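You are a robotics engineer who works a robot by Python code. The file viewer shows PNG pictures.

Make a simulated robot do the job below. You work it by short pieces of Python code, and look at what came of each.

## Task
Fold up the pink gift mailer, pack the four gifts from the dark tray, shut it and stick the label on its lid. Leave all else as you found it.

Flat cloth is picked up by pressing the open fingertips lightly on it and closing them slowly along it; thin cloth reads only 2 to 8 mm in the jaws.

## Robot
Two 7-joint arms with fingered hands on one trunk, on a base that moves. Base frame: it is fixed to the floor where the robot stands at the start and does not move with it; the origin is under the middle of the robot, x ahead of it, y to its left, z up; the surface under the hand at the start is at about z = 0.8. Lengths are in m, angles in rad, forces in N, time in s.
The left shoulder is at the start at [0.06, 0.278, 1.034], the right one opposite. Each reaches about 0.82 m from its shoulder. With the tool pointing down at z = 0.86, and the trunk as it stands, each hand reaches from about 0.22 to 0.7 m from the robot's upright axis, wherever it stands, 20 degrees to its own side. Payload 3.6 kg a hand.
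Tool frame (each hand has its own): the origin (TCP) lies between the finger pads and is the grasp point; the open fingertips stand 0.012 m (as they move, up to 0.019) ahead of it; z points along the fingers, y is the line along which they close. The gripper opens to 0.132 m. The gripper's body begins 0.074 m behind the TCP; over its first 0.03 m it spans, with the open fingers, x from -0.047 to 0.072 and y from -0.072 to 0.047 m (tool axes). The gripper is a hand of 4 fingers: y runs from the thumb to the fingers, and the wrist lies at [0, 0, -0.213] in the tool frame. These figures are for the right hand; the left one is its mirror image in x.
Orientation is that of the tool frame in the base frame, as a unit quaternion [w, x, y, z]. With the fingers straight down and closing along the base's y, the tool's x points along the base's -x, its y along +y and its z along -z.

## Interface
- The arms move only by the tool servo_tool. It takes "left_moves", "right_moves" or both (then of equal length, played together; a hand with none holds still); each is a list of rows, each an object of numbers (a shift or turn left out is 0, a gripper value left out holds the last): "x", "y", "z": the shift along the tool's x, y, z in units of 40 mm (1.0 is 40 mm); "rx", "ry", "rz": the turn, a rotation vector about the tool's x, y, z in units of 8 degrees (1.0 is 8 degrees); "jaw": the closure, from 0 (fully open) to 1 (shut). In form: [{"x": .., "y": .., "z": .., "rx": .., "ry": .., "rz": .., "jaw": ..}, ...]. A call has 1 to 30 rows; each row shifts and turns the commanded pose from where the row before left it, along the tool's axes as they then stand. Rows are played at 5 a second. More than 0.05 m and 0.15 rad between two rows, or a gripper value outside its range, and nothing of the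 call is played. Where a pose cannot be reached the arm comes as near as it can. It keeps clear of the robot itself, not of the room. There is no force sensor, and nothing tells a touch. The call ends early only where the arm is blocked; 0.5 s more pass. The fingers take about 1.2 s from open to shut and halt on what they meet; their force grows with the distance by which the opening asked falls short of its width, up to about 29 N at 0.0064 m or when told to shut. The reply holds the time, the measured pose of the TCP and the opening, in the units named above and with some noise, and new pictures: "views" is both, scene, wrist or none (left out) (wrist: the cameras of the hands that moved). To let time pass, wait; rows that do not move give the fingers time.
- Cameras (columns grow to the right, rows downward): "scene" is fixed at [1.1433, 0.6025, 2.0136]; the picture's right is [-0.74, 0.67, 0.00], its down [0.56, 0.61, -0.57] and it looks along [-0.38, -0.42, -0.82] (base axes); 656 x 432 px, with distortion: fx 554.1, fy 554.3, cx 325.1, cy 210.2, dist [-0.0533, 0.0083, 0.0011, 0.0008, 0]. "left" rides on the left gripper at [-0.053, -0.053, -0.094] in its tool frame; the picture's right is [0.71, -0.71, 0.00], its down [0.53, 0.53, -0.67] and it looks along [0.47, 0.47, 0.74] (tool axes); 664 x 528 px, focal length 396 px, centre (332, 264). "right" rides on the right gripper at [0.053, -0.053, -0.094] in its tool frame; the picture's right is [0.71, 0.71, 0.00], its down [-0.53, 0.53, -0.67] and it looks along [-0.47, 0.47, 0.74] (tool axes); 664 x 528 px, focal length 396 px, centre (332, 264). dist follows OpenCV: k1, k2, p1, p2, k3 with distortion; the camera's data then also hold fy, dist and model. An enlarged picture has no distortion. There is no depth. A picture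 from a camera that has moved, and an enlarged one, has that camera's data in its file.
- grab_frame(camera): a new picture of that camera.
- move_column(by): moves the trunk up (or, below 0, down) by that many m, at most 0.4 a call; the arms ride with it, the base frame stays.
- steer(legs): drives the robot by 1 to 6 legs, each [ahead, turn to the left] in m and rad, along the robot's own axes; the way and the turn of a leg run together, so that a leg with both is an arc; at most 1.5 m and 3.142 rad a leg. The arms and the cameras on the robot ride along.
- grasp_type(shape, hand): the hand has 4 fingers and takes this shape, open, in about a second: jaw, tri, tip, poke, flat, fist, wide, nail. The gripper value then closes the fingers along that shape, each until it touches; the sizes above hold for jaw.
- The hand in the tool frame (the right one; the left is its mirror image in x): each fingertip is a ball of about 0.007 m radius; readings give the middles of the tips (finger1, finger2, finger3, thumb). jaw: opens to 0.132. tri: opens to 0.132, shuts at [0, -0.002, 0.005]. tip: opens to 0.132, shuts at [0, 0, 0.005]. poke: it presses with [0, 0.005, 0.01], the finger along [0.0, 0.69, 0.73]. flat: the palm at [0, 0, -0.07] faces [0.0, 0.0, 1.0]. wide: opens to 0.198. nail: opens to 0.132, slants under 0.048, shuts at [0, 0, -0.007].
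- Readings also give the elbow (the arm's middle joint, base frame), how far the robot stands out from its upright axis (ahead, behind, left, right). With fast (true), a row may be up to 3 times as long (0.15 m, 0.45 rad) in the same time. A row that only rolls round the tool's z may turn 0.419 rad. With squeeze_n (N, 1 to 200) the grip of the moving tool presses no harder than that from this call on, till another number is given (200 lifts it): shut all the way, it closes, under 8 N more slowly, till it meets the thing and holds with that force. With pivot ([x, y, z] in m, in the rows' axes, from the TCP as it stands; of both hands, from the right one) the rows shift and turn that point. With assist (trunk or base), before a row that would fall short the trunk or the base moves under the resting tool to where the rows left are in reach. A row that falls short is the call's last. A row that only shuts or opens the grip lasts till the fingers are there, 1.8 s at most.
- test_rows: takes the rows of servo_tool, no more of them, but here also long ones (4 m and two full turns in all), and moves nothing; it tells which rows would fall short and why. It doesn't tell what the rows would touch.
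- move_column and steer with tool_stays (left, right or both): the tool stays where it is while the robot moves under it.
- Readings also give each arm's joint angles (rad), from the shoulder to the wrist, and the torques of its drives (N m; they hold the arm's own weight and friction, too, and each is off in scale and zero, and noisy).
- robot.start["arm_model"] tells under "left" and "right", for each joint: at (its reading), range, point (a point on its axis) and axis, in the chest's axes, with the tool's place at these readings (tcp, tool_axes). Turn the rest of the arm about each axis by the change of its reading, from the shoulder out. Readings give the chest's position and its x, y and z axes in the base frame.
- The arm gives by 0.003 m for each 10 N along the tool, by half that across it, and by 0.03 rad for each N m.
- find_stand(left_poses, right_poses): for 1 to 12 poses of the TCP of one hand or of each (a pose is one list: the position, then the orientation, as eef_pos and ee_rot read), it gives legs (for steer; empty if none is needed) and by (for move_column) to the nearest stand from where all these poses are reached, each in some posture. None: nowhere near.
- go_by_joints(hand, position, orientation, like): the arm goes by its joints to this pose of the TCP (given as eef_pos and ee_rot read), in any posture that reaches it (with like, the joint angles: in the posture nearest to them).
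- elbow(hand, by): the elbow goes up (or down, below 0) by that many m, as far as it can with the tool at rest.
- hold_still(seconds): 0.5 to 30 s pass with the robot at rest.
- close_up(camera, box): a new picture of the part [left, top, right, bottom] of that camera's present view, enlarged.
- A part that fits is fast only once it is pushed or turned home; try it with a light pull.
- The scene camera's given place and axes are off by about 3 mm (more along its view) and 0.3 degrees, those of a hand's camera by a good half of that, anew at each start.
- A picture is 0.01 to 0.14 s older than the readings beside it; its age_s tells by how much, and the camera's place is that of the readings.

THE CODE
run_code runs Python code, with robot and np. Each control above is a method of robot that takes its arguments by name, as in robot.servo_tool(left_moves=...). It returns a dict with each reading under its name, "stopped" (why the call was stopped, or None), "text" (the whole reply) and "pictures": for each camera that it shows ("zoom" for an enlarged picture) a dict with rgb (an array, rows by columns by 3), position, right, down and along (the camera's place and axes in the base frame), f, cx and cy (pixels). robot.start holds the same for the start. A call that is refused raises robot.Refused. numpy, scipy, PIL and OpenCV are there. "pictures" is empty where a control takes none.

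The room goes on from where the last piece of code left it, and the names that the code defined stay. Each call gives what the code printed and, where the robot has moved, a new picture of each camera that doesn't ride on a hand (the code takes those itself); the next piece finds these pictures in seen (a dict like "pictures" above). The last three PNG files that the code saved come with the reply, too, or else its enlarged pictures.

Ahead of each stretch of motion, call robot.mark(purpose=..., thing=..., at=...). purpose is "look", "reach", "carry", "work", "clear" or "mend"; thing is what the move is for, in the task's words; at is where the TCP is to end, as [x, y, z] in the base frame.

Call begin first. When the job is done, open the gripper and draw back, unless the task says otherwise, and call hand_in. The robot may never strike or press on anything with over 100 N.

Request:
begin()

```text
The code runs in /workdir/runs/start0.
time: 0.0
left_eef_pos: [0.4004, 0.2775, 0.9492]
left_ee_rot: [-0.001, 0.001, 1.0, 0.0]
left_finger_gap: 0.1322
left_shape: jaw
left_fingertips: [[-0.0728, 0.0003, 0.0055], [0.0003, 0.0732, 0.0053], [0.0727, 0.0, 0.0048], [0.0, -0.0728, 0.0057]]
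left_joint angles: [1.279, 1.176, -0.627, 2.042, -1.358, 1.979, -0.394]
left_joint torques: [9.9, 6.28, 6.08, -0.87, 0.07, -0.02, -0.02]
left_elbow: [0.2722, 0.5049, 1.0443]
right_eef_pos: [0.4765, -0.0804, 0.9888]
right_ee_rot: [-0.001, -0.001, 1.0, 0.0]
right_finger_gap: 0.1319
right_shape: jaw
right_fingertips: [[0.0724, 0.0001, 0.0048], [0.0005, 0.0721, 0.0049], [-0.0722, -0.0003, 0.0056], [0.0, -0.0727, 0.0048]]
right_joint angles: [1.674, 0.571, -0.848, 1.468, 1.613, -2.011, -0.304]
right_joint torques: [11.6, 4.5, 7.03, 0.46, -0.02, -0.03, 0.03]
right_elbow: [0.3696, -0.3219, 1.0786]
trunk travel left (down, up): [-0.3, 0.376]
robot x, y, heading: [-0.0004, -0.0002, -0.003]
stands out: [0.557, 0.25, 0.581, 0.393]
chest position: [0.0215, 0.0005, 1.0237]
chest axes: [[0.9953, 0.0, -0.0964], [0.0, 1.0, 0.0], [0.0964, 0.0, 0.9953]]
at 0 s; pictures: scene
```

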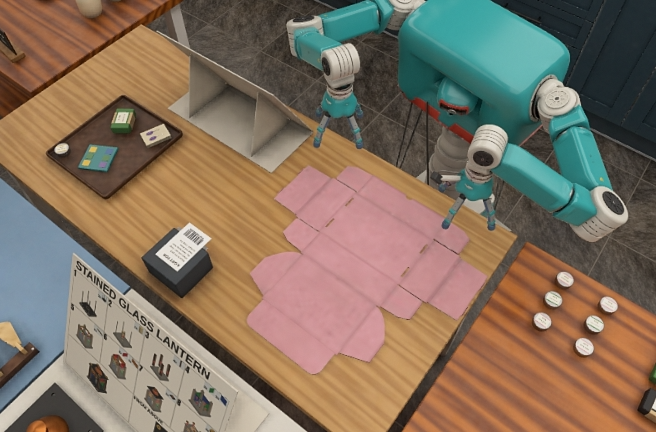

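```python
from PIL import Image
import json
s=robot.start
print(s.keys())
print(s['text'])
for k,v in s['pictures'].items():
    print(k,{a:b for a,b in v.items() if a!='rgb'})
print(json.dumps(s['arm_model'],default=lambda o:np.array(o).tolist()))
r=robot.close_up(camera='scene',box=[230,150,510,390])
print(r['text'])
Z0=r['pictures']['zoom']
print({a:b for a,b in Z0.items() if a!='rgb'},Z0['rgb'].shape)
Image.fromarray(Z0['rgb']).save('z0.png')
r=robot.close_up(camera='scene',box=[30,80,200,210])
Z1=r['pictures']['zoom']
Image.fromarray(Z1['rgb']).save('z1.png')
r=robot.close_up(camera='scene',box=[120,205,240,305])
Z2=r['pictures']['zoom']
Image.fromarray(Z2['rgb']).save('z2.png')
```

```text
dict_keys(['stopped', 'text', 'time', 'left_eef_pos', 'left_ee_rot', 'left_finger_gap', 'left_shape', 'left_fingertips', 'left_joint angles', 'left_joint torques', 'left_elbow', 'right_eef_pos', 'right_ee_rot', 'right_finger_gap', 'right_shape', 'right_fingertips', 'right_joint angles', 'right_joint torques', 'right_elbow', 'trunk travel left (down, up)', 'robot x, y, heading', 'stands out', 'chest position', 'chest axes', 'pictures', 'arm_model'])
time: 0.0
left_eef_pos: [0.4004, 0.2775, 0.9492]
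left_ee_rot: [-0.001, 0.001, 1.0, 0.0]
left_finger_gap: 0.1322
left_shape: jaw
left_fingertips: [[-0.0728, 0.0003, 0.0055], [0.0003, 0.0732, 0.0053], [0.0727, 0.0, 0.0048], [0.0, -0.0728, 0.0057]]
left_joint angles: [1.279, 1.176, -0.627, 2.042, -1.358, 1.979, -0.394]
left_joint torques: [9.9, 6.28, 6.08, -0.87, 0.07, -0.02, -0.02]
left_elbow: [0.2722, 0.5049, 1.0443]
right_eef_pos: [0.4765, -0.0804, 0.9888]
right_ee_rot: [-0.001, -0.001, 1.0, 0.0]
right_finger_gap: 0.1319
right_shape: jaw
right_fingertips: [[0.0724, 0.0001, 0.0048], [0.0005, 0.0721, 0.0049], [-0.0722, -0.0003, 0.0056], [0.0, -0.0727, 0.0048]]
right_joint angles: [1.674, 0.571, -0.848, 1.468, 1.613, -2.011, -0.304]
right_joint torques: [11.6, 4.5, 7.03, 0.46, -0.02, -0.03, 0.03]
right_elbow: [0.3696, -0.3219, 1.0786]
trunk travel left (down, up): [-0.3, 0.376]
robot x, y, heading: [-0.0004, -0.0002, -0.003]
stands out: [0.557, 0.25, 0.581, 0.393]
chest position: [0.0215, 0.0005, 1.0237]
chest axes: [[0.9953, 0.0, -0.0964], [0.0, 1.0, 0.0], [0.0964, 0.0, 0.9953]]
scene {'position': array([1.1433, 0.6025, 2.0136]), 'right': array([-0.7385,  0.6743,  0.    ]), 'down': array([ 0.556 ,  0.6089, -0.5657]), 'along': array([-0.3815, -0.4178, -0.8246]), 'f': 554.1, 'cx': 325.1, 'cy': 210.2, 'fy': 554.3, 'dist': array([-0.0533,  0.0083,  0.0011,  0.0008,  0.    ]), 'model': 'radial', 'age_s': 0.024}
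right {'position': array([ 0.422 , -0.1333,  1.0801]), 'right': array([-7.072e-01,  7.070e-01,  4.000e-04]), 'down': array([0.5264, 0.5262, 0.6677]), 'along': array([ 0.472 ,  0.4723, -0.7444]), 'f': 396.4, 'cx': 332.0, 'cy': 264.0, 'age_s': 0.028}
left {'position': array([0.454 , 0.2242, 1.0436]), 'right': array([-7.080e-01, -7.063e-01,  2.000e-04]), 'down': array([-0.5254,  0.5269,  0.6681]), 'along': array([-0.472,  0.473, -0.744]), 'f': 396.4, 'cx': 332.0, 'cy': 264.0, 'age_s': 0.024}
{"left": {"at": [1.2788, 1.17583, -0.6257, 2.04273, -1.35822, 1.97851, -0.39375], "range": [[-1.15192, 2.96706], [-0.40143, 2.56563], [-2.56563, 2.56563], [0.03491, 2.51327], [-2.86234, 2.86234], [-2.00713, 2.00713], [-3.00197, 3.00197]], "point": [[0.0188, 0.2145, 0.0014], [0.038, 0.2783, 0.0151], [0.0954, 0.3521, 0.0199], [0.2487, 0.5083, 0.046], [0.3022, 0.4433, 0.0936], [0.3634, 0.2773, 0.1775], [0.3687, 0.2773, 0.1228]], "axis": [[0.0003, -0.9553, -0.2956], [0.287, -0.283, 0.9152], [-0.6132, -0.7883, -0.0515], [0.4285, -0.2771, -0.86], [-0.3124, 0.8477, -0.4287], [0.9191, 0.3837, 0.0891], [-0.0965, 0.0, 0.9953]], "slides": [false, false, false, false, false, false, false], "tcp": [0.3839, 0.2773, -0.0344], "tool_axes": [[-0.9953, -0.0001, -0.0965], [-0.0001, 1.0, -0.0001], [0.0965, 0.0, -0.9953]]}, "right": {"at": [1.67395, 0.56985, -0.84875, 1.46817, 1.61199, -2.01079, -0.30404], "range": [[-1.15192, 2.96706], [-0.40143, 2.56563], [-2.56563, 2.56563], [0.03491, 2.51327], [-2.86234, 2.86234], [-2.00713, 2.00713], [-3.00197, 3.00197]], "point": [[0.0188, -0.2146, 0.0014], [0.0388, -0.2761, 0.0226], [0.1285, -0.2972, 0.039], [0.3416, -0.3204, 0.0898], [0.3901, -0.25, 0.135], [0.4347, -0.0809, 0.223], [0.44, -0.0809, 0.1683]], "axis": [[-0.0003, -0.9554, 0.2955], [0.104, -0.2939, -0.9502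], [0.9585, -0.2254, 0.1746], [-0.2535, -0.3933, 0.8838], [0.228, 0.8636, 0.4497], [0.9497, -0.299, 0.0928], [0.0971, -0.0005, -0.9953]], "slides": [false, false, false, false, false, false, false], "tcp": [0.4554, -0.081, 0.0112], "tool_axes": [[-0.9953, -0.0004, -0.0971], [-0.0004, 1.0, -0.0005], [0.0971, -0.0005, -0.9953]]}}
1.81 times; it has an f, cx and cy of its own
{'position': array([1.1433, 0.6025, 2.0136]), 'right': array([-0.7385,  0.6743,  0.    ]), 'down': array([ 0.556 ,  0.6089, -0.5657]), 'along': array([-0.3815, -0.4178, -0.8246]), 'f': 1001.1, 'cx': 245.7, 'cy': 109.5, 'age_s': 0.024} (437, 656, 3)
at 0 s; pictures: z0.png, z1.png, z2.png
```

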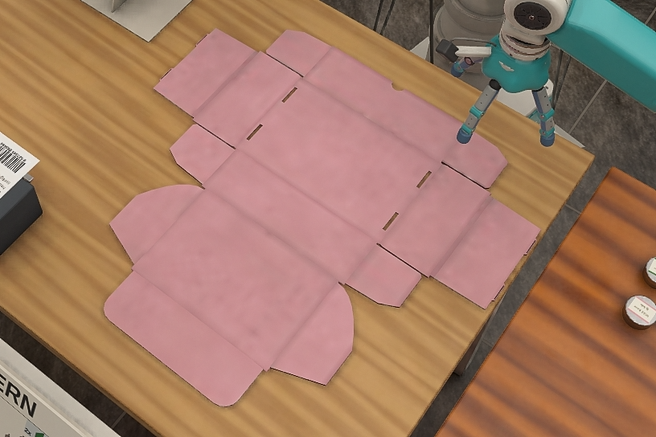

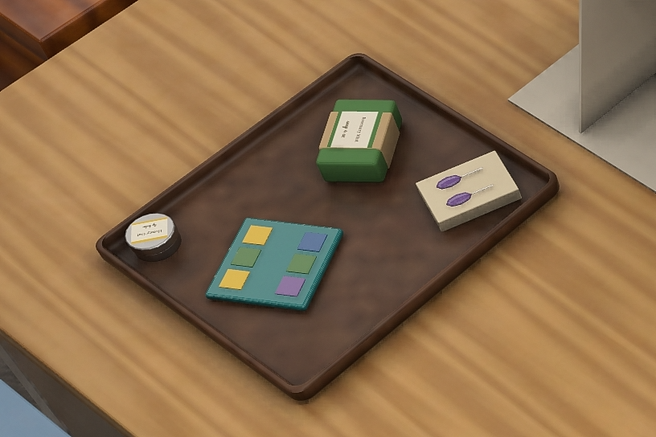

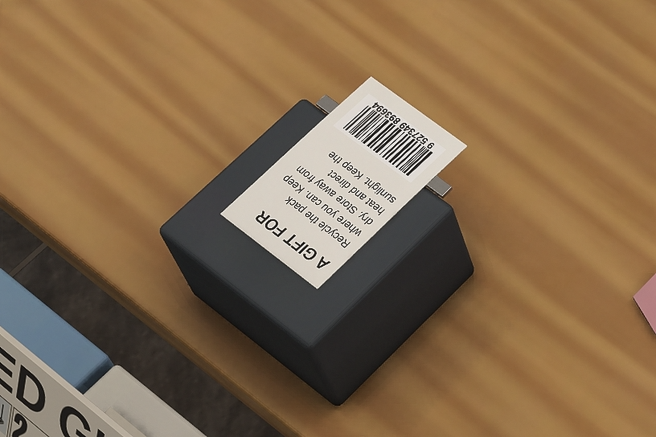

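```python
def save(p,n): Image.fromarray(p['rgb']).save(n)
L0=robot.grab_frame(camera='left')['pictures']['left']
R0=robot.grab_frame(camera='right')['pictures']['right']
save(L0,'l0.png');save(R0,'r0.png')
r=robot.close_up(camera='scene',box=[140,20,330,180])
Z3=r['pictures']['zoom'];save(Z3,'z3.png')
```

```text
at 0 s; pictures: l0.png, r0.png, z3.png
```

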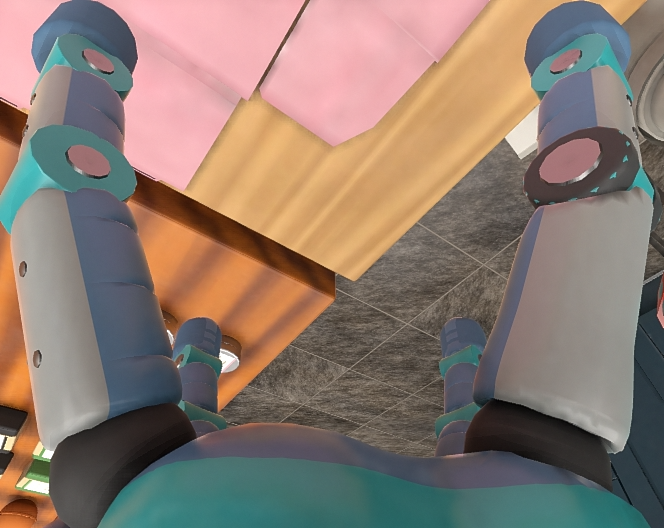

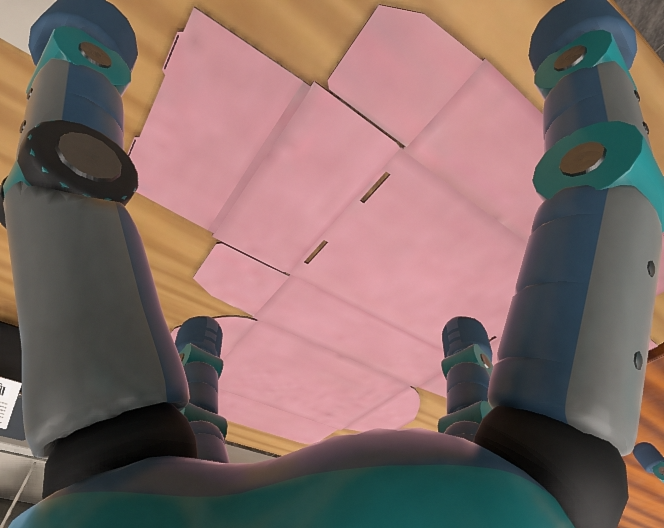

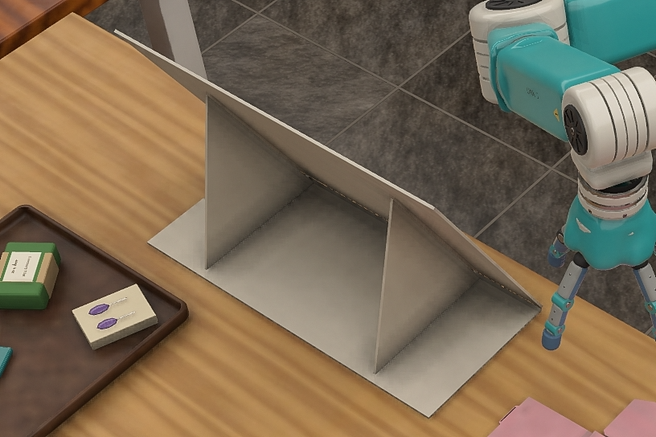

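```python
import cv2
from scipy.spatial.transform import Rotation as Rot
def proj(p,P):
    P=np.atleast_2d(np.array(P,float)); d=P-p['position']
    z=d@p['along']; x=d@p['right']/z; y=d@p['down']/z
    if 'dist' in p and p.get('dist') is not None:
        k1,k2,p1,p2,k3=p['dist']; r2=x*x+y*y; k=1+k1*r2+k2*r2*r2+k3*r2**3
        x,y=x*k+2*p1*x*y+p2*(r2+2*x*x), y*k+p1*(r2+2*y*y)+2*p2*x*y
    return np.stack([p['cx']+p['f']*x,p['cy']+p.get('fy',p['f'])*y],-1)
def ray(p,uv):
    x=(uv[0]-p['cx'])/p['f']; y=(uv[1]-p['cy'])/p.get('fy',p['f'])
    if 'dist' in p and p.get('dist') is not None:
        q=cv2.undistortPoints(np.array([[[x,y]]],float),np.eye(3),np.array(p['dist']))[0,0]; x,y=q
    d=p['along']+x*p['right']+y*p['down']; return d/np.linalg.norm(d)
def onz(p,uv,z):
    d=ray(p,uv); return p['position']+d*(z-p['position'][2])/d[2]
def tri(obs):
    A=np.zeros((3,3));b=np.zeros(3)
    for p,uv in obs:
        d=ray(p,uv);M=np.eye(3)-np.outer(d,d);A+=M;b+=M@p['position']
    X=np.linalg.solve(A,b)
    return X,[float(np.linalg.norm(np.cross(X-p['position'],ray(p,uv)))) for p,uv in obs]
def ortho(p,x0,x1,y0,y1,z,res=0.0005,grid=0.05):
    # up = +x, left = +y
    xs=np.arange(x1,x0,-res); ys=np.arange(y1,y0,-res)
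    X,Y=np.meshgrid(xs,ys,indexing='ij')
    uv=proj(p,np.stack([X.ravel(),Y.ravel(),np.full(X.size,z)],-1)).reshape(*X.shape,2).astype(np.float32)
    im=cv2.remap(np.ascontiguousarray(p['rgb']),uv[...,0],uv[...,1],cv2.INTER_CUBIC)
    if grid:
        for g in np.arange(np.ceil(x0/grid)*grid,x1,grid):
            r=int(round((x1-g)/res)); cv2.line(im,(0,r),(12,r),(255,255,0),1); cv2.putText(im,'%.2f'%g,(14,r+4),0,0.4,(255,255,0),1)
        for g in np.arange(np.ceil(y0/grid)*grid,y1,grid):
            c=int(round((y1-g)/res)); cv2.line(im,(c,0),(c,12),(255,255,0),1); cv2.putText(im,'%.2f'%g,(c-14,24),0,0.4,(255,255,0),1)
    return im
def zoom(cam,box): return robot.close_up(camera=cam,box=[int(b) for b in box])['pictures']['zoom']
ZA=zoom('scene',[265,158,375,258]);ZB=zoom('scene',[375,215,495,325]);ZC=zoom('scene',[240,245,400,380])
save(ZA,'a.png');save(ZB,'b.png');save(ZC,'c.png')
for Z in (ZA,ZB,ZC): print({a:b for a,b in Z.items() if a in('f','cx','cy')},Z['rgb'].shape)
```

```text
{'f': 2420.3, 'cx': 350.3, 'cy': 228.3} (437, 656, 3)
{'f': 2191.1, 'cx': -108.8, 'cy': -19.0} (437, 656, 3)
{'f': 1783.2, 'cx': 344.6, 'cy': -112.0} (437, 656, 3)
at 0 s; pictures: a.png, b.png, c.png
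```

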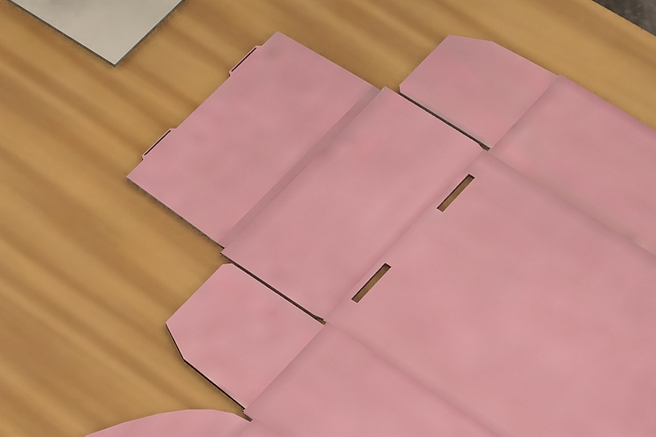

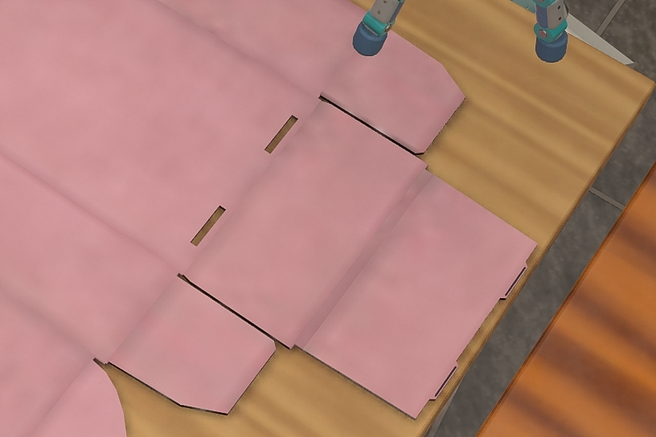

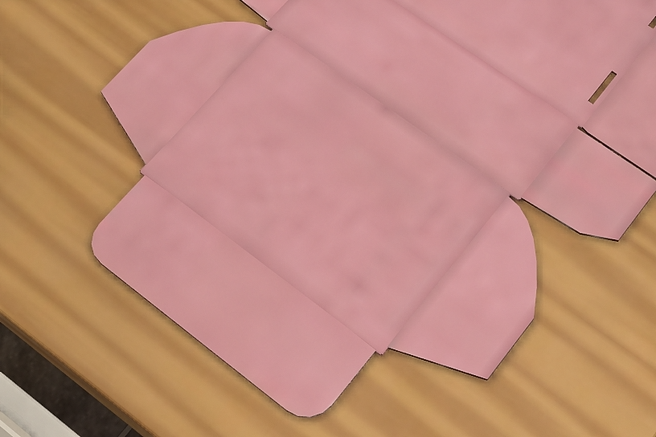

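```python
pairs=[((455.5,192.5),(375,187)),((371.5,283.5),(316,252)),((277,32),(196,8)),((448,36),(380,5)),((490,149),(403,147)),((385,87),(314,82)),((324,322),(290,275)),((167,322),(193,277))]
for a,b in pairs:
    X,e=tri([(ZA,a),(R0,b)]);print(X.round(4),np.round(e,4))
print(tri([(ZB,(465,98)),(L0,(331,146))]))
print(tri([(ZB,(537,245)),(L0,(186,190))]))
print(tri([(ZB,(654,83)),(L0,(354,281))]))
Image.fromarray(ortho(Z0,0.28,0.82,-0.16,0.46,0.803,0.0006)).save('o.png')
Image.fromarray(ortho(R0,0.28,0.82,-0.16,0.46,0.803,0.0006)).save('o2.png')
```

```text
[0.5159 0.0107 0.799 ] [0.0004 0.0004]
[0.5996 0.0246 0.7989] [0.0009 0.0009]
[ 0.512  -0.1595  0.7971] [0.0003 0.0003]
[ 0.4324 -0.0822  0.7972] [0.0003 0.0003]
[4.777e-01 4.000e-04 7.984e-01] [0.0015 0.0015]
[ 0.4919 -0.0794  0.798 ] [0.0008 0.0008]
[0.6388 0.0262 0.7995] [0.0004 0.0004]
[ 0.7077 -0.0381  0.7989] [0.0016 0.0016]
(array([0.37237029, 0.306329  , 0.80245671]), [0.0014526469233777383, 0.0014526469233776154])
(array([0.42092574, 0.403807  , 0.7992087 ]), [0.0014450400034625565, 0.001445040003462697])
(array([0.26903129, 0.38155848, 0.79755878]), [0.0010891605857908302, 0.001089160585791054])
at 0 s; pictures: o.png, o2.png
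```

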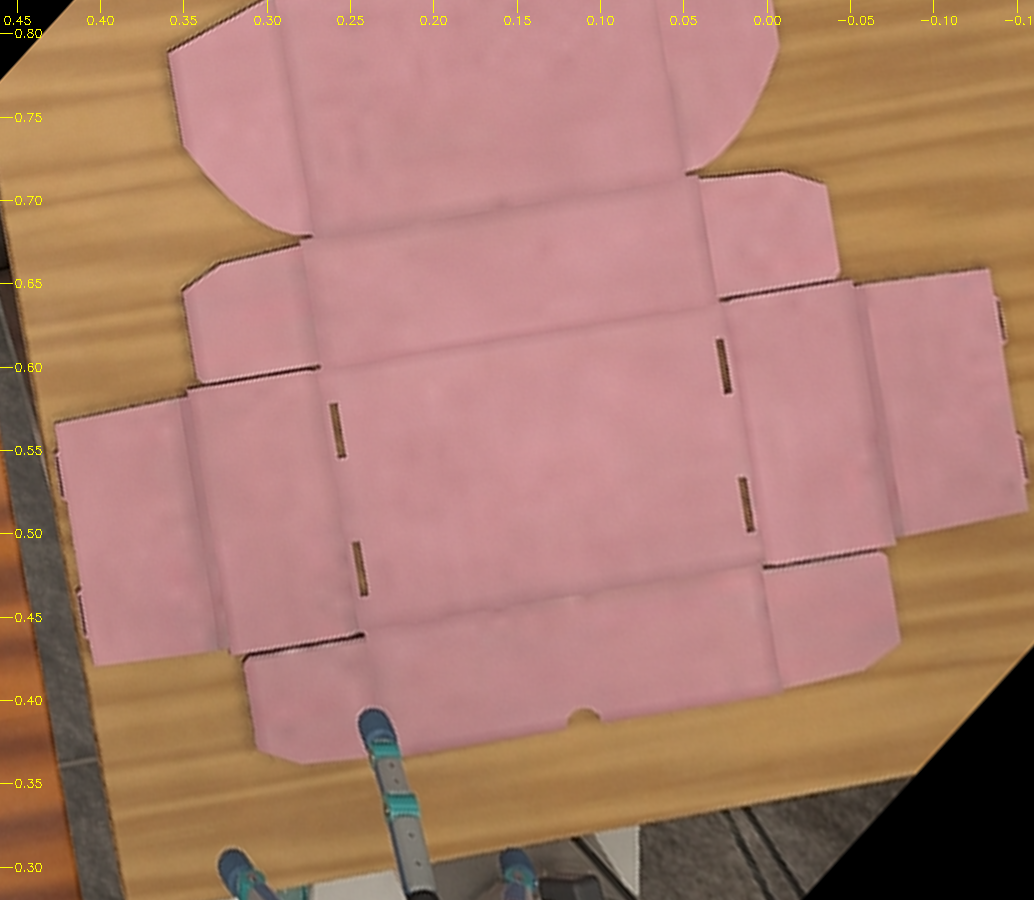

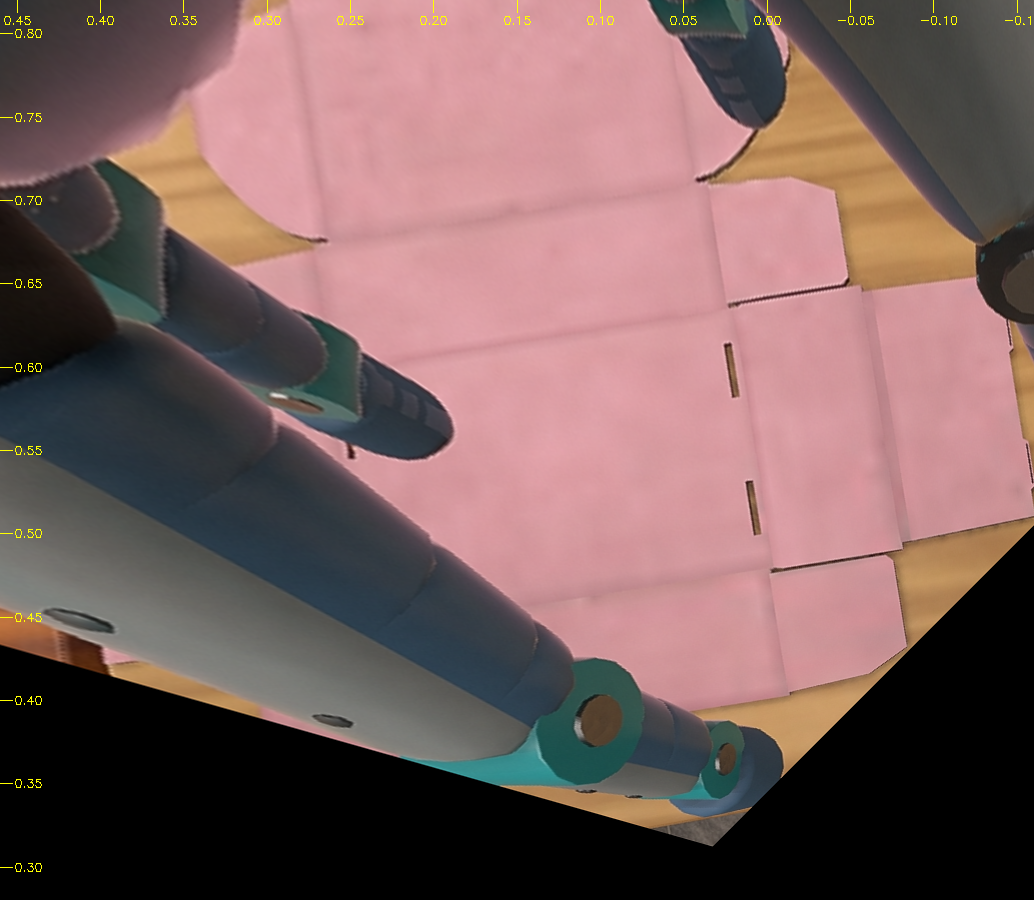

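```python
zt=0.7995
sl=[onz(ZA,(455.5,192.5),zt),onz(ZA,(371.5,283.5),zt),onz(ZB,(281.5,134),zt),onz(ZB,(208,225.5),zt)]
print(np.round(sl,4))
C=np.mean(sl,0); d=(sl[2]+sl[3]-sl[0]-sl[1]); th=np.arctan2(-d[0],d[1]); print(C,np.degrees(th),np.linalg.norm(d)/2)
def frame(C,th):
    return np.array(C,float),np.array([[np.cos(th),-np.sin(th),0],[np.sin(th),np.cos(th),0],[0,0,1]])
BC,BR=frame([C[0],C[1],zt],th)
def b2w(p): return BC+np.array(p,float)@BR.T
def w2b(p): return (np.array(p,float)-BC)@BR
def orthob(p,u0,u1,v0,v1,z=0,res=0.0005,grid=0.02):
    xs=np.arange(u1,u0,-res); ys=np.arange(v1,v0,-res)
    X,Y=np.meshgrid(xs,ys,indexing='ij')
    uv=proj(p,b2w(np.stack([X.ravel(),Y.ravel(),np.full(X.size,z)],-1))).reshape(*X.shape,2).astype(np.float32)
    im=cv2.remap(np.ascontiguousarray(p['rgb']),uv[...,0],uv[...,1],cv2.INTER_CUBIC)
    if grid:
        for g in np.arange(np.ceil(u0/grid)*grid,u1,grid):
            r=int(round((u1-g)/res)); cv2.line(im,(0,r),(12,r),(255,255,0),1); cv2.putText(im,'%d'%round(g*1000),(14,r+4),0,0.4,(255,255,0),1)
        for g in np.arange(np.ceil(v0/grid)*grid,v1,grid):
            c=int(round((v1-g)/res)); cv2.line(im,(c,0),(c,12),(255,255,0),1); cv2.putText(im,'%d'%round(g*1000),(c-14,24),0,0.35,(255,255,0),1)
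    return im
Image.fromarray(orthob(Z0,-0.2,0.42,-0.32,0.32,0,0.0005)).save('o.png')
for n,Z,pts in (('A',ZA,[(277,32),(127,178),(380,91),(385,87),(221,251),(225,246),(490,149),(324,322),(448,36),(493,42),(400,88),(558,76),(167,322),(226,264),(185,360),(245,409),(250,420),(470,175),(474,177),(442,211),(437,208),(256,46),(229,72),(170,129),(142,157)]),('C',ZC,[(270,29),(511,196),(142,173),(385,352),(102,92),(150,41),(489,378),(534,318),(92,245),(310,416),(200,338)])):
    for q in pts: print(n,q,(w2b(onz(Z,q,zt))*1000).round(1))
```

```text
[[0.5159 0.0112 0.7995]
 [0.5993 0.0255 0.7995]
 [0.477  0.244  0.7995]
 [0.5604 0.2574 0.7995]]
[0.53811834 0.13452556 0.7995    ] 9.502508375502757 0.23551553598853753
A (277, 32) [ -73.  -284.1    0. ]
A (127, 178) [  74. -284.    0.]
A (380, 91) [ -76.  -202.6    0. ]
A (385, 87) [ -80.4 -202.     0. ]
A (221, 251) [  79.9 -203.6    0. ]
A (225, 246) [  75.6 -204.     0. ]
A (490, 149) [ -82.2 -120.8    0. ]
A (324, 322) [  81.2 -123.1   -0. ]
A (448, 36) [-138.3 -195.4    0. ]
A (493, 42) [-152.2 -169.7    0. ]
A (400, 88) [ -85.7 -194.1    0. ]
A (558, 76) [-155.3 -120.9    0. ]
A (167, 322) [ 138.6 -196.3    0. ]
A (226, 264) [  85.3 -195.2   -0. ]
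A (185, 360) [ 152.1 -170.8    0. ]
A (245, 409) [ 156. -122.    0.]
A (250, 420) [ 159.9 -115.1    0. ]
A (470, 175) [ -58.5 -118.8    0. ]
A (474, 177) [ -58.8 -115.9    0. ]
A (442, 211) [ -26.1 -116.1    0. ]
A (437, 208) [ -26.  -119.9    0. ]
A (256, 46) [ -55.7 -287.4    0. ]
A (229, 72) [ -28.7 -287.5    0. ]
A (170, 129) [  28.9 -287.7    0. ]
A (142, 157) [  56.1 -287.2    0. ]
C (270, 29) [ 160.  -115.7    0. ]
C (511, 196) [159.8 114.5   0. ]
C (142, 173) [ 314.  -112.3    0. ]
C (385, 352) [311.4 113.2   0. ]
C (102, 92) [ 282.2 -181.6   -0. ]
C (150, 41) [ 226.1 -182.5   -0. ]
C (489, 378) [281.6 181.3   0. ]
C (534, 318) [226.5 181.2   0. ]
C (92, 245) [ 379.1 -102.7   -0. ]
C (310, 416) [379.  100.1   0. ]
C (200, 338) [383.6   4.6   0. ]
at 0 s; pictures: o.png
```

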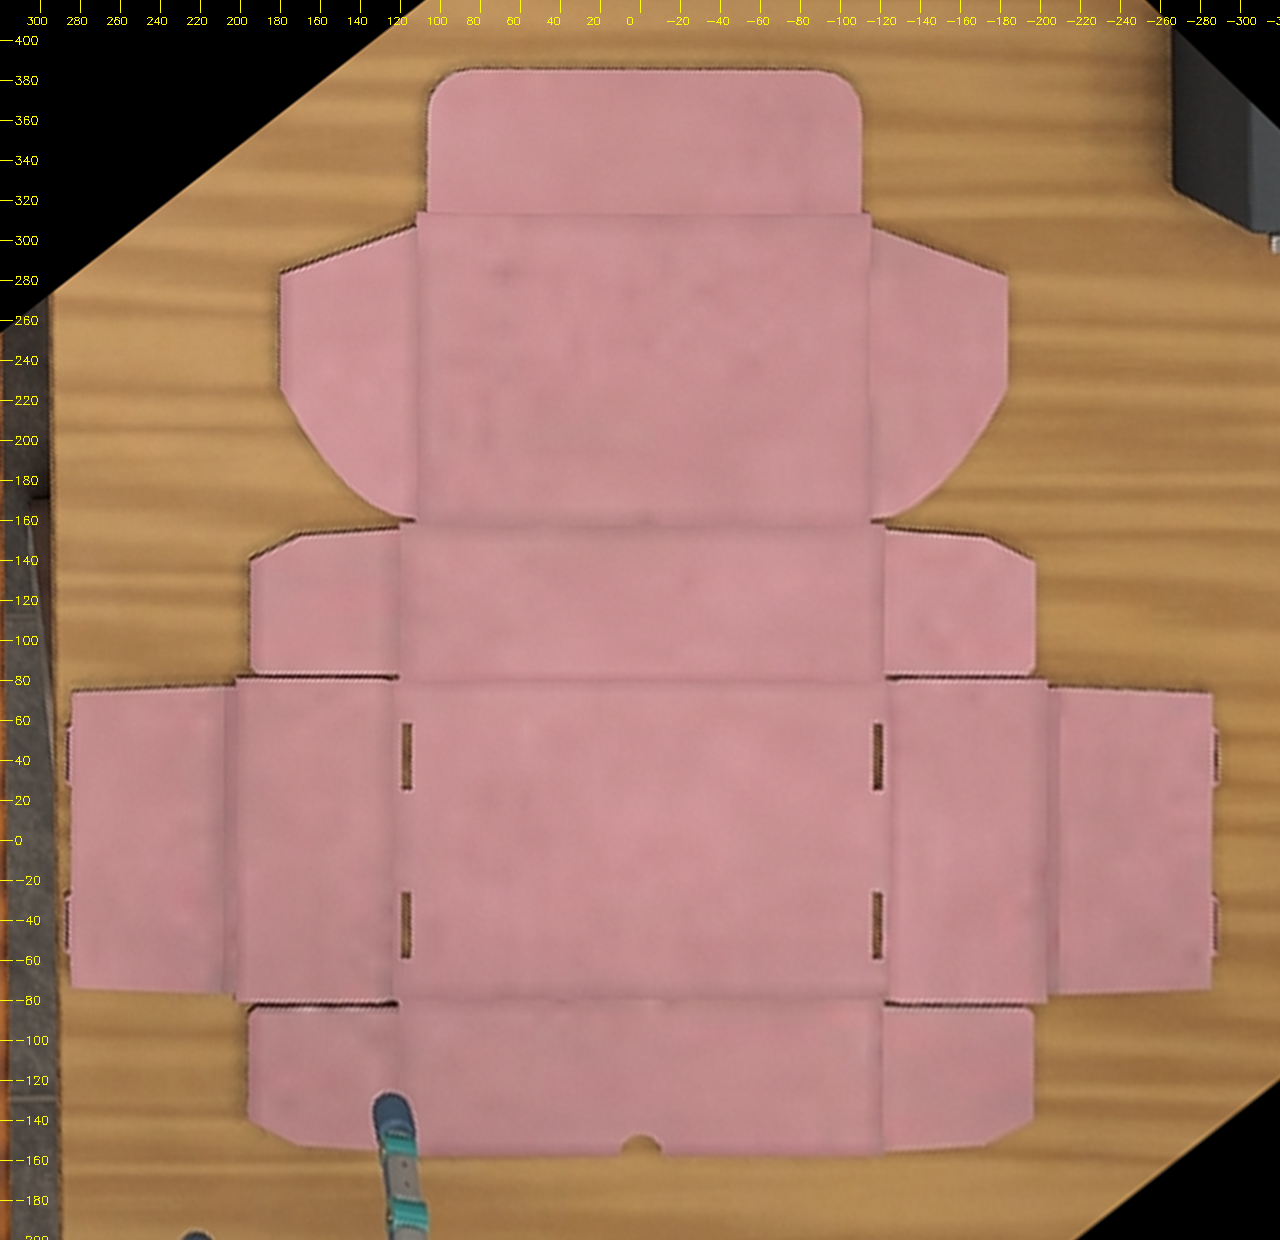

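```python
La=zoom('left',[170,40,400,220]);save(La,'a.png')
Ra=zoom('right',[120,0,420,220]);save(Ra,'b.png')
Rb=zoom('right',[170,200,390,380]);save(Rb,'c.png')
```

```text
at 0 s; pictures: a.png, b.png, c.png
```

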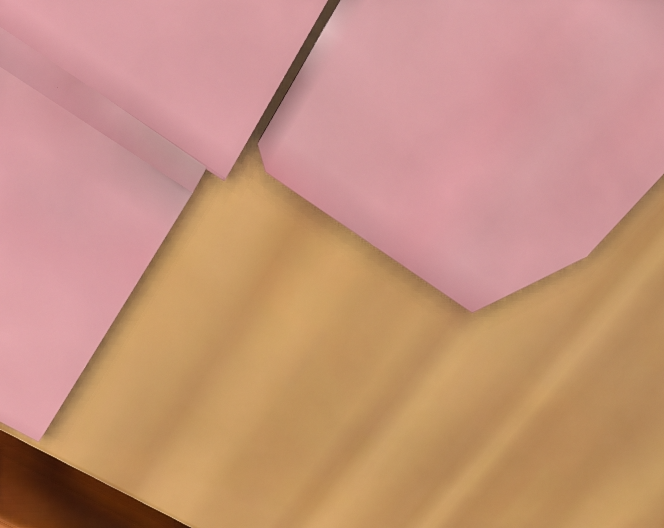

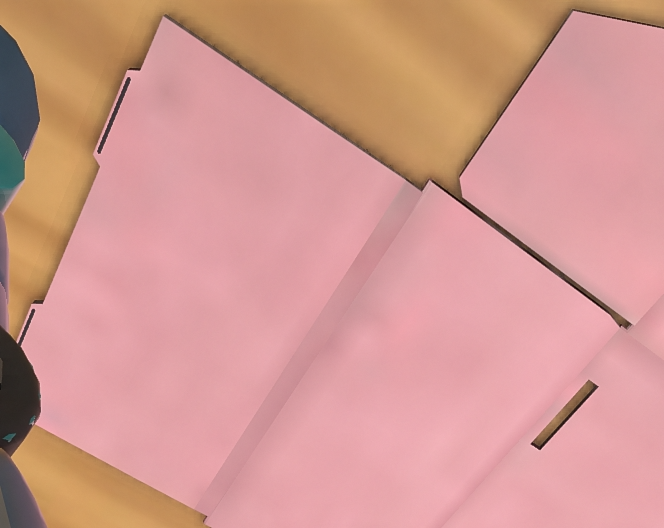

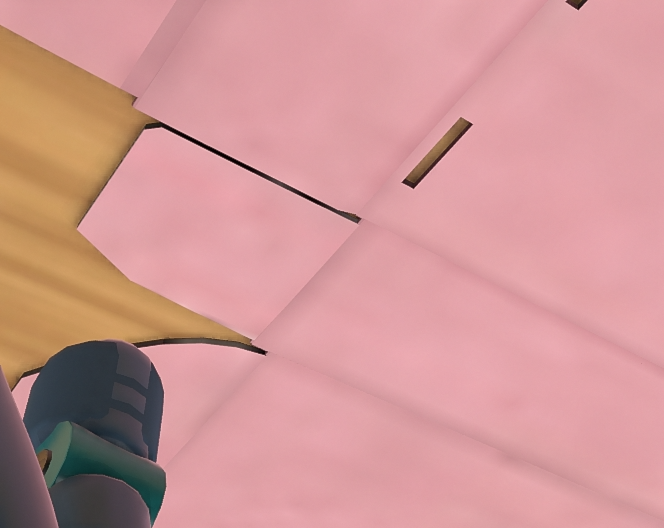

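```python
a=zoom('right',[150,295,260,405]);b=zoom('right',[0,0,200,200]);c=zoom('scene',[300,85,390,160]);d=zoom('scene',[425,160,515,240])
Image.fromarray(np.hstack([a['rgb'],b['rgb']])).save('a.png')
Image.fromarray(np.hstack([c['rgb'],d['rgb']])).save('b.png')
S0=s['pictures']['scene']
Image.fromarray(orthob(S0,-0.35,0.65,-1.15,0.5,0,0.00125,grid=0.1)).save('c.png')
```

```text
at 0 s; pictures: a.png, b.png, c.png
```

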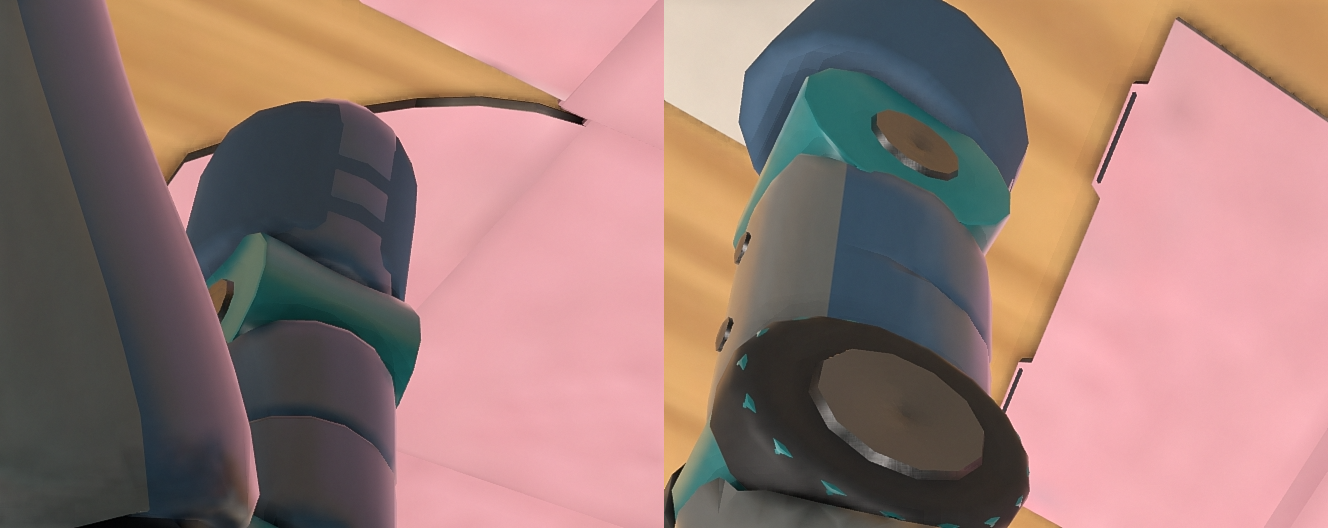

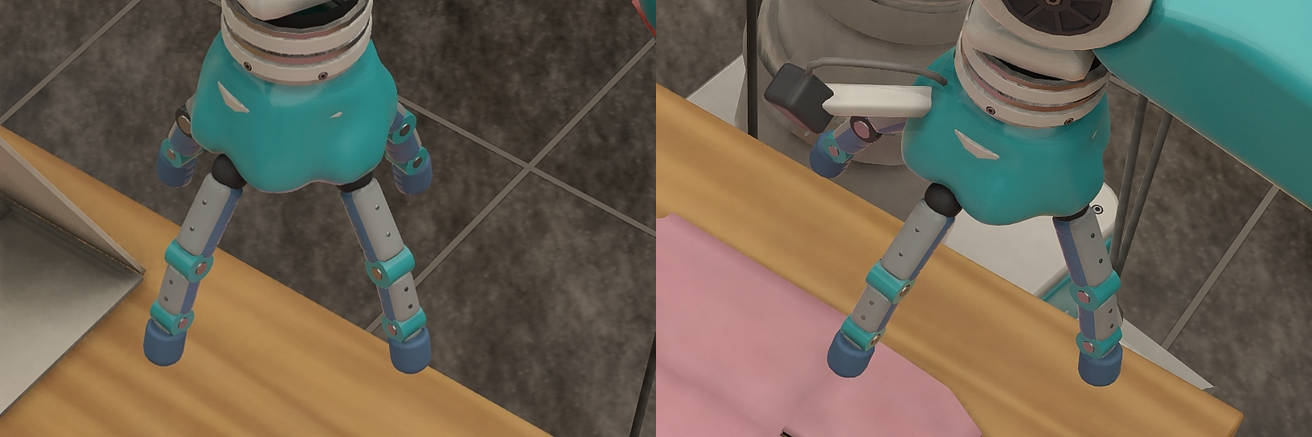

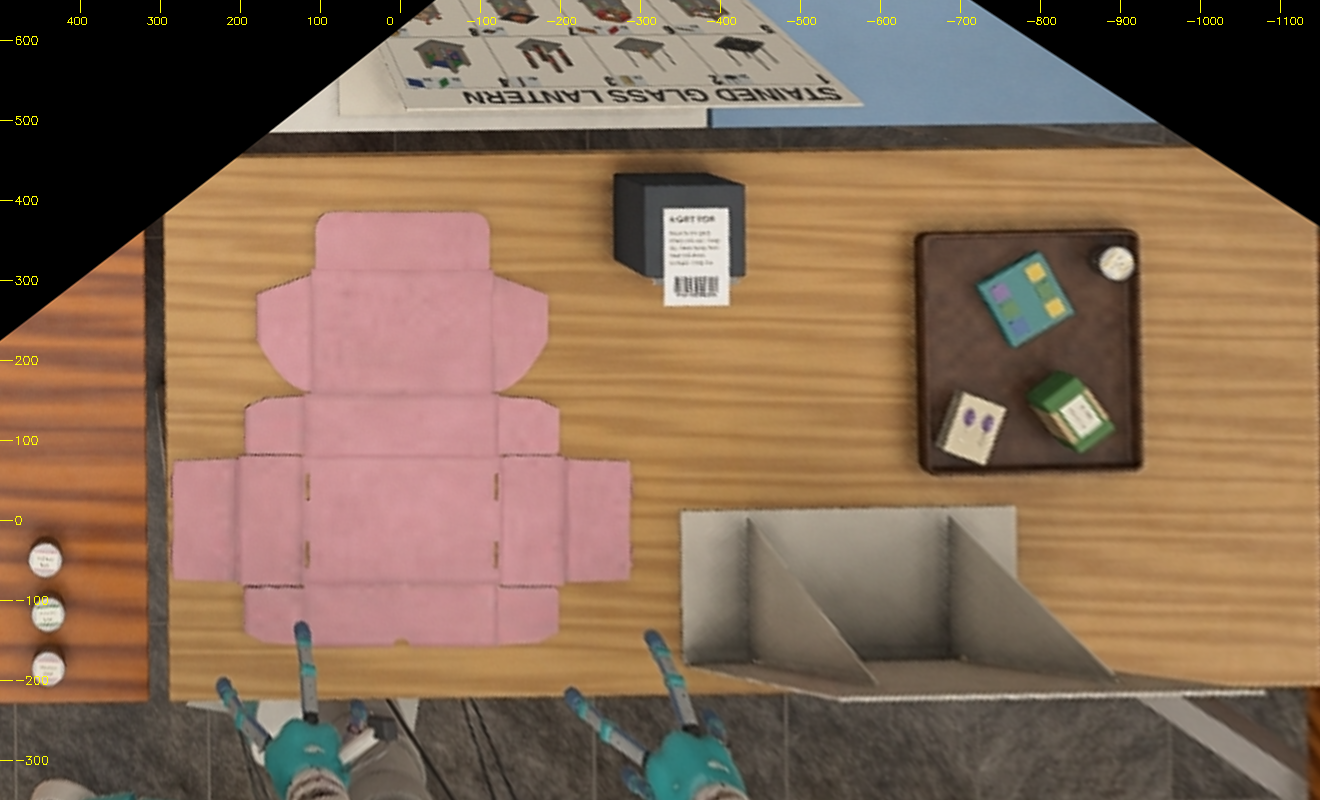

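```python
def q2R(q): return Rot.from_quat([q[1],q[2],q[3],q[0]]).as_matrix()
def R2q(R):
    q=Rot.from_matrix(R).as_quat(); return [q[3],q[0],q[1],q[2]]
def rv(axis,deg): 
    a=np.array(axis,float); return Rot.from_rotvec(a/np.linalg.norm(a)*np.radians(deg)).as_matrix()
DOWN=np.diag([-1.,1,-1])
AM=s['arm_model']
def fk(h,q,st):
    m=AM[h]; R=np.eye(3); t=np.zeros(3); pts=[]; axs=[]
    for i in range(7):
        p=np.array(m['point'][i]); a=np.array(m['axis'][i]); a=a/np.linalg.norm(a)
        pts.append(R@p+t); axs.append(R@a)
        Ri=Rot.from_rotvec(a*(q[i]-m['at'][i])).as_matrix()
        t=R@(p-Ri@p)+t; R=R@Ri
    CA=np.array(st['chest axes']).T; cp=np.array(st['chest position'])
    TA=np.array(m['tool_axes']).T
    return cp+CA@(R@np.array(m['tcp'])+t), CA@R@TA, np.array(pts)@CA.T+cp, np.array(axs)@CA.T
for h in('left','right'):
    p,R,pts,ax=fk(h,s[h+'_joint angles'],s); print(p.round(4),R.round(3).tolist(),pts.round(3).tolist(), np.linalg.norm(pts[3]-pts[1]),np.linalg.norm(pts[5]-pts[3]))
r=robot.test_rows(right_moves=[{'x':-2,'y':2,'z':3}]); print({k:v for k,v in r.items() if k!='pictures'})
def P(u,v,z,R=DOWN): return list(b2w(np.array([u,v,z])/1000))+R2q(BR@R)
print(robot.find_stand(left_poses=[P(120,200,5),P(-160,80,5),P(0,290,5)],right_poses=[P(120,-200,5),P(-160,-80,5),P(0,60,5)])['text'])
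a=zoom('scene',[370,90,560,260]);save(a,'a.png')
```

```text
[0.4003 0.278  0.9522] [[-1.0, -0.001, -0.001], [-0.0, 1.0, 0.001], [0.001, 0.001, -1.0]] [[0.04, 0.215, 1.023], [0.061, 0.279, 1.035], [0.118, 0.353, 1.034], [0.273, 0.509, 1.046], [0.331, 0.444, 1.088], [0.401, 0.278, 1.165], [0.401, 0.278, 1.11]] 0.3134413008172922 0.28949395833502706
[ 0.4759 -0.0809  0.9913] [[-1.0, 0.0, 0.0], [0.0, 1.0, 0.0], [-0.0, 0.0, -1.0]] [[0.04, -0.214, 1.023], [0.062, -0.276, 1.042], [0.153, -0.297, 1.05], [0.37, -0.32, 1.08], [0.423, -0.25, 1.121], [0.476, -0.081, 1.204], [0.476, -0.081, 1.149]] 0.31330177549501514 0.28942675297411763
{'stopped': None, 'text': 'every row is in reach\nright fingertips at the last pose, as now bent (base frame): [[0.483, -0.001, 0.864], [0.555, 0.071, 0.864], [0.628, -0.001, 0.865], [0.556, -0.074, 0.865]]', 'every row is in reach': '', 'right fingertips at the last pose, as now bent (base frame)': [[0.483, -0.001, 0.864], [0.555, 0.071, 0.864], [0.628, -0.001, 0.865], [0.556, -0.074, 0.865]]}
legs: [[0.15, 0.0], [0.0, 0.262]]
by: -0.1
at 0 s; pictures: scene, a.png
```

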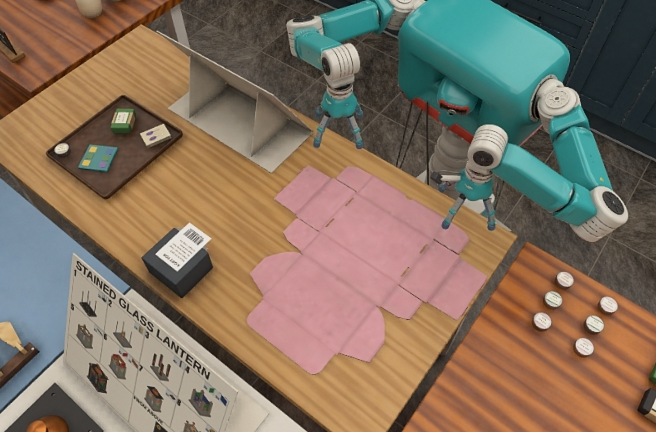

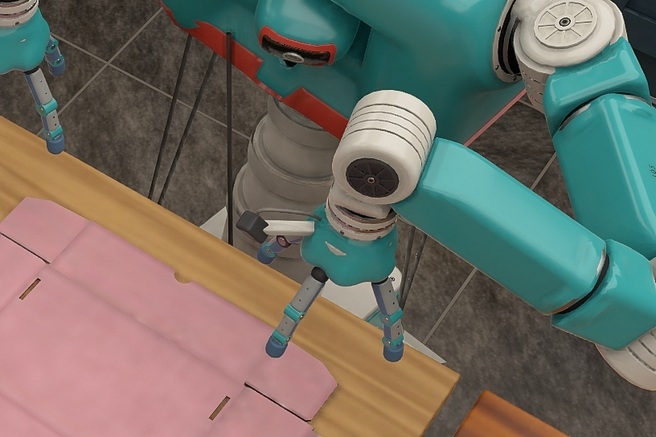

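```python
for z in (0.1,0.2,0.3,0.4): print(z,[onz(a,q,z)[:2].round(3).tolist() for q in [(447,362),(182,250),(228,205),(400,265),(365,318)]])
b=zoom('scene',[430,270,510,370]);save(b,'b.png')
c=zoom('left',[300,0,664,400]);save(c,'c.png')
for q in [(114,31),(433,205),(541,307),(430,416),(148,243)]:
    print(q,[(w2b(onz(Z3,q,z))*1000).round().tolist() for z in (0.8,1.064)])
```

```text
0.1 [[-0.24, 0.226], [-0.092, -0.214], [-0.223, -0.226], [-0.34, 0.055], [-0.211, 0.083]]
0.2 [[-0.168, 0.246], [-0.027, -0.171], [-0.151, -0.183], [-0.262, 0.084], [-0.14, 0.11]]
0.3 [[-0.096, 0.265], [0.037, -0.128], [-0.08, -0.14], [-0.185, 0.112], [-0.069, 0.138]]
0.4 [[-0.024, 0.285], [0.102, -0.086], [-0.009, -0.096], [-0.107, 0.141], [0.001, 0.165]]
(114, 31) [[-212.0, -1078.0, 1.0], [-20.0, -765.0, 265.0]]
(433, 205) [[-226.0, -551.0, 1.0], [-30.0, -352.0, 265.0]]
(541, 307) [[-180.0, -353.0, 1.0], [6.0, -198.0, 265.0]]
(430, 416) [[10.0, -349.0, 1.0], [154.0, -194.0, 265.0]]
(148, 243) [[19.0, -764.0, 1.0], [161.0, -519.0, 265.0]]
at 0 s; pictures: b.png, c.png
```

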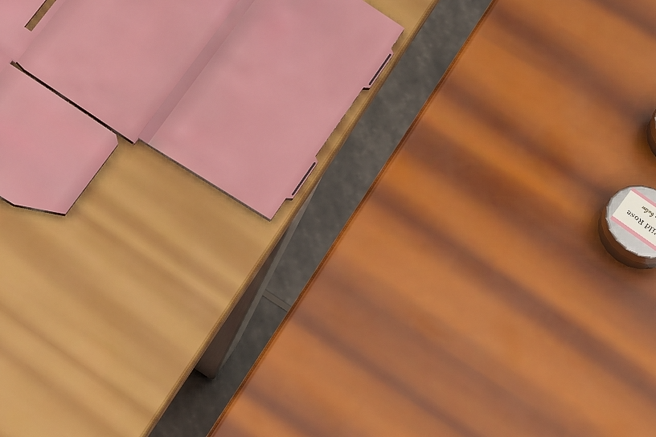

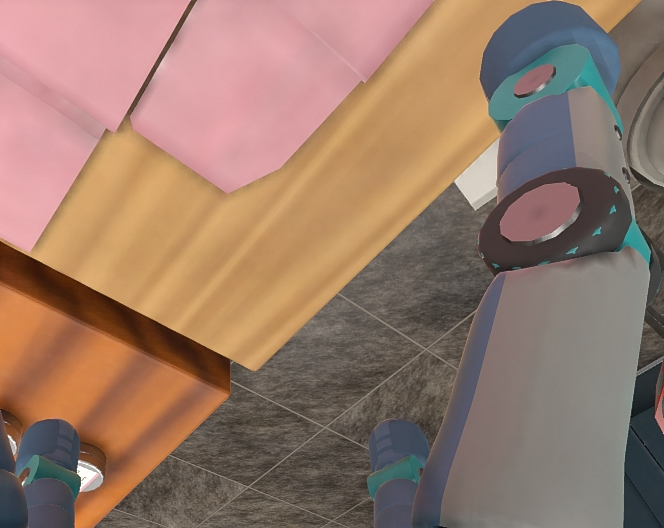

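```python
from scipy.spatial.transform import Slerp
ST={}; CMD={}
def upd(r):
    global ST
    ST={**ST,**{k:v for k,v in r.items() if k not in('pictures',)}}
    return r
def meas(h): return np.array(ST[h+'_eef_pos'],float), q2R(ST[h+'_ee_rot'])
def sync(*hs):
    for h in hs or ('left','right'): CMD[h]=meas(h)
def mm(p): return (w2b(p)*1000).round(1)
def tips(h):
    p,R=meas(h); return np.array([mm(p+R@np.array(t)) for t in ST[h+'_fingertips']])
def rep(*hs):
    print('t',ST['time'],'stopped',ST['stopped'])
    for h in hs or ('left','right'):
        p,R=meas(h); e=''
        if h in CMD: e=' err %s rot %.1f'%(((p-CMD[h][0])@BR*1000).round(1),np.degrees(np.linalg.norm(Rot.from_matrix(CMD[h][1].T@R).as_rotvec())))
        print(h,mm(p),'z',(BR.T@R[:,2]).round(2),'y',(BR.T@R[:,1]).round(2),'gap',ST[h+'_finger_gap'],e,'elbow',mm(ST[h+'_elbow']).round())
        print('   q',ST[h+'_joint angles'],'tq',ST[h+'_joint torques'])
        print('   tips',tips(h).tolist())
upd(s)
robot.mark(purpose='reach',thing='pink gift mailer',at=[0.54,0.08,1.08])
upd(robot.move_column(by=0.1)); rep(); print(ST['chest position'],ST['chest axes'])
```

```text
t 1.7 stopped None
left [-111.9  163.2  248. ] z [-0.  0. -1.] y [ 0.17  0.99 -0.  ] gap 0.1322  elbow [-209.  407.  345.]
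   q [1.237, 1.141, -0.658, 1.995, -1.389, 1.976, -0.431] tq [10.2, 6.43, 6.22, -1.05, 0.2, 0.02, -0.01]
   tips [[-40.1, 151.3, 242.4], [-100.0, 235.4, 242.7], [-183.6, 175.3, 243.3], [-124.1, 91.4, 242.3]]
right [ -95.9 -201.3  286.4] z [-0.  0. -1.] y [0.16 0.99 0.  ] gap 0.1319  elbow [-252. -412.  382.]
   q [1.62, 0.534, -0.852, 1.405, 1.581, -2.007, -0.358] tq [12.18, 5.29, 7.54, 0.41, 0.06, -0.17, 0.05]
   tips [[-167.3, -189.5, 281.7], [-84.7, -130.0, 281.5], [-24.7, -213.2, 280.7], [-107.6, -273.0, 281.6]]
[0.0085, -0.0003, 1.1224] [[0.9992, 0.0, -0.0392], [0.0, 1.0, -0.0001], [0.0392, 0.0001, 0.9992]]
at 2 s; pictures: scene
```

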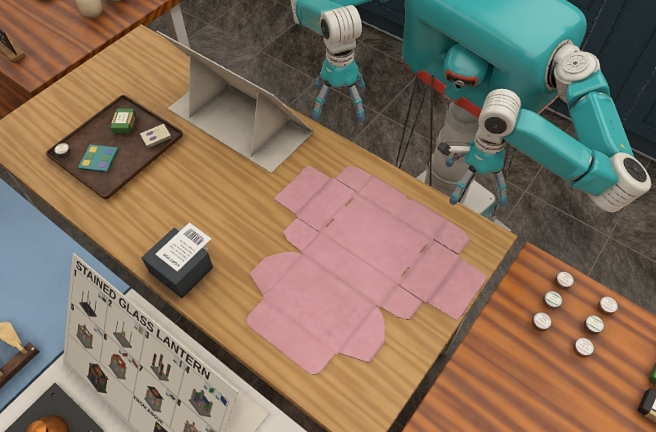

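```python
def grab(c): return robot.grab_frame(camera=c)['pictures'][c]
L1=grab('left');R1=grab('right')
upd(robot.steer(legs=[[0.11,0.169]])); sync(); rep(); print(ST['robot x, y, heading'],ST['chest position'])
L2=grab('left');R2=grab('right')
Image.fromarray(np.hstack([R1['rgb'],R2['rgb']])).save('a.png')
Image.fromarray(np.hstack([L1['rgb'],L2['rgb']])).save('b.png')
```

```text
t 3.5 stopped None
left [-39.3 218.4 249.5] z [-0.  0. -1.] y [0. 1. 0.] gap 0.1322  err [0. 0. 0.] rot 0.0 elbow [-174.  444.  348.]
   q [1.241, 1.143, -0.656, 1.995, -1.386, 1.977, -0.429] tq [9.6, 5.48, 5.73, -0.83, 0.02, -0.08, -0.1]
   tips [[33.5, 218.4, 243.9], [-39.3, 291.6, 244.2], [-112.0, 218.6, 244.8], [-39.6, 145.6, 243.8]]
right [  35.3 -141.4  287.4] z [-0.  0. -1.] y [0. 1. 0.] gap 0.1319  err [0. 0. 0.] rot 0.0 elbow [ -85. -379.  381.]
   q [1.621, 0.536, -0.85, 1.407, 1.581, -2.009, -0.356] tq [11.39, 4.41, 6.56, 0.53, -0.14, 0.1, -0.01]
   tips [[-37.1, -141.2, 282.7], [34.9, -69.3, 282.5], [107.5, -141.8, 281.7], [35.2, -214.1, 282.6]]
[0.1165, 0.0001, 0.163] [0.1219, 0.006, 1.1241]
at 4 s; pictures: scene, a.png, b.png
```

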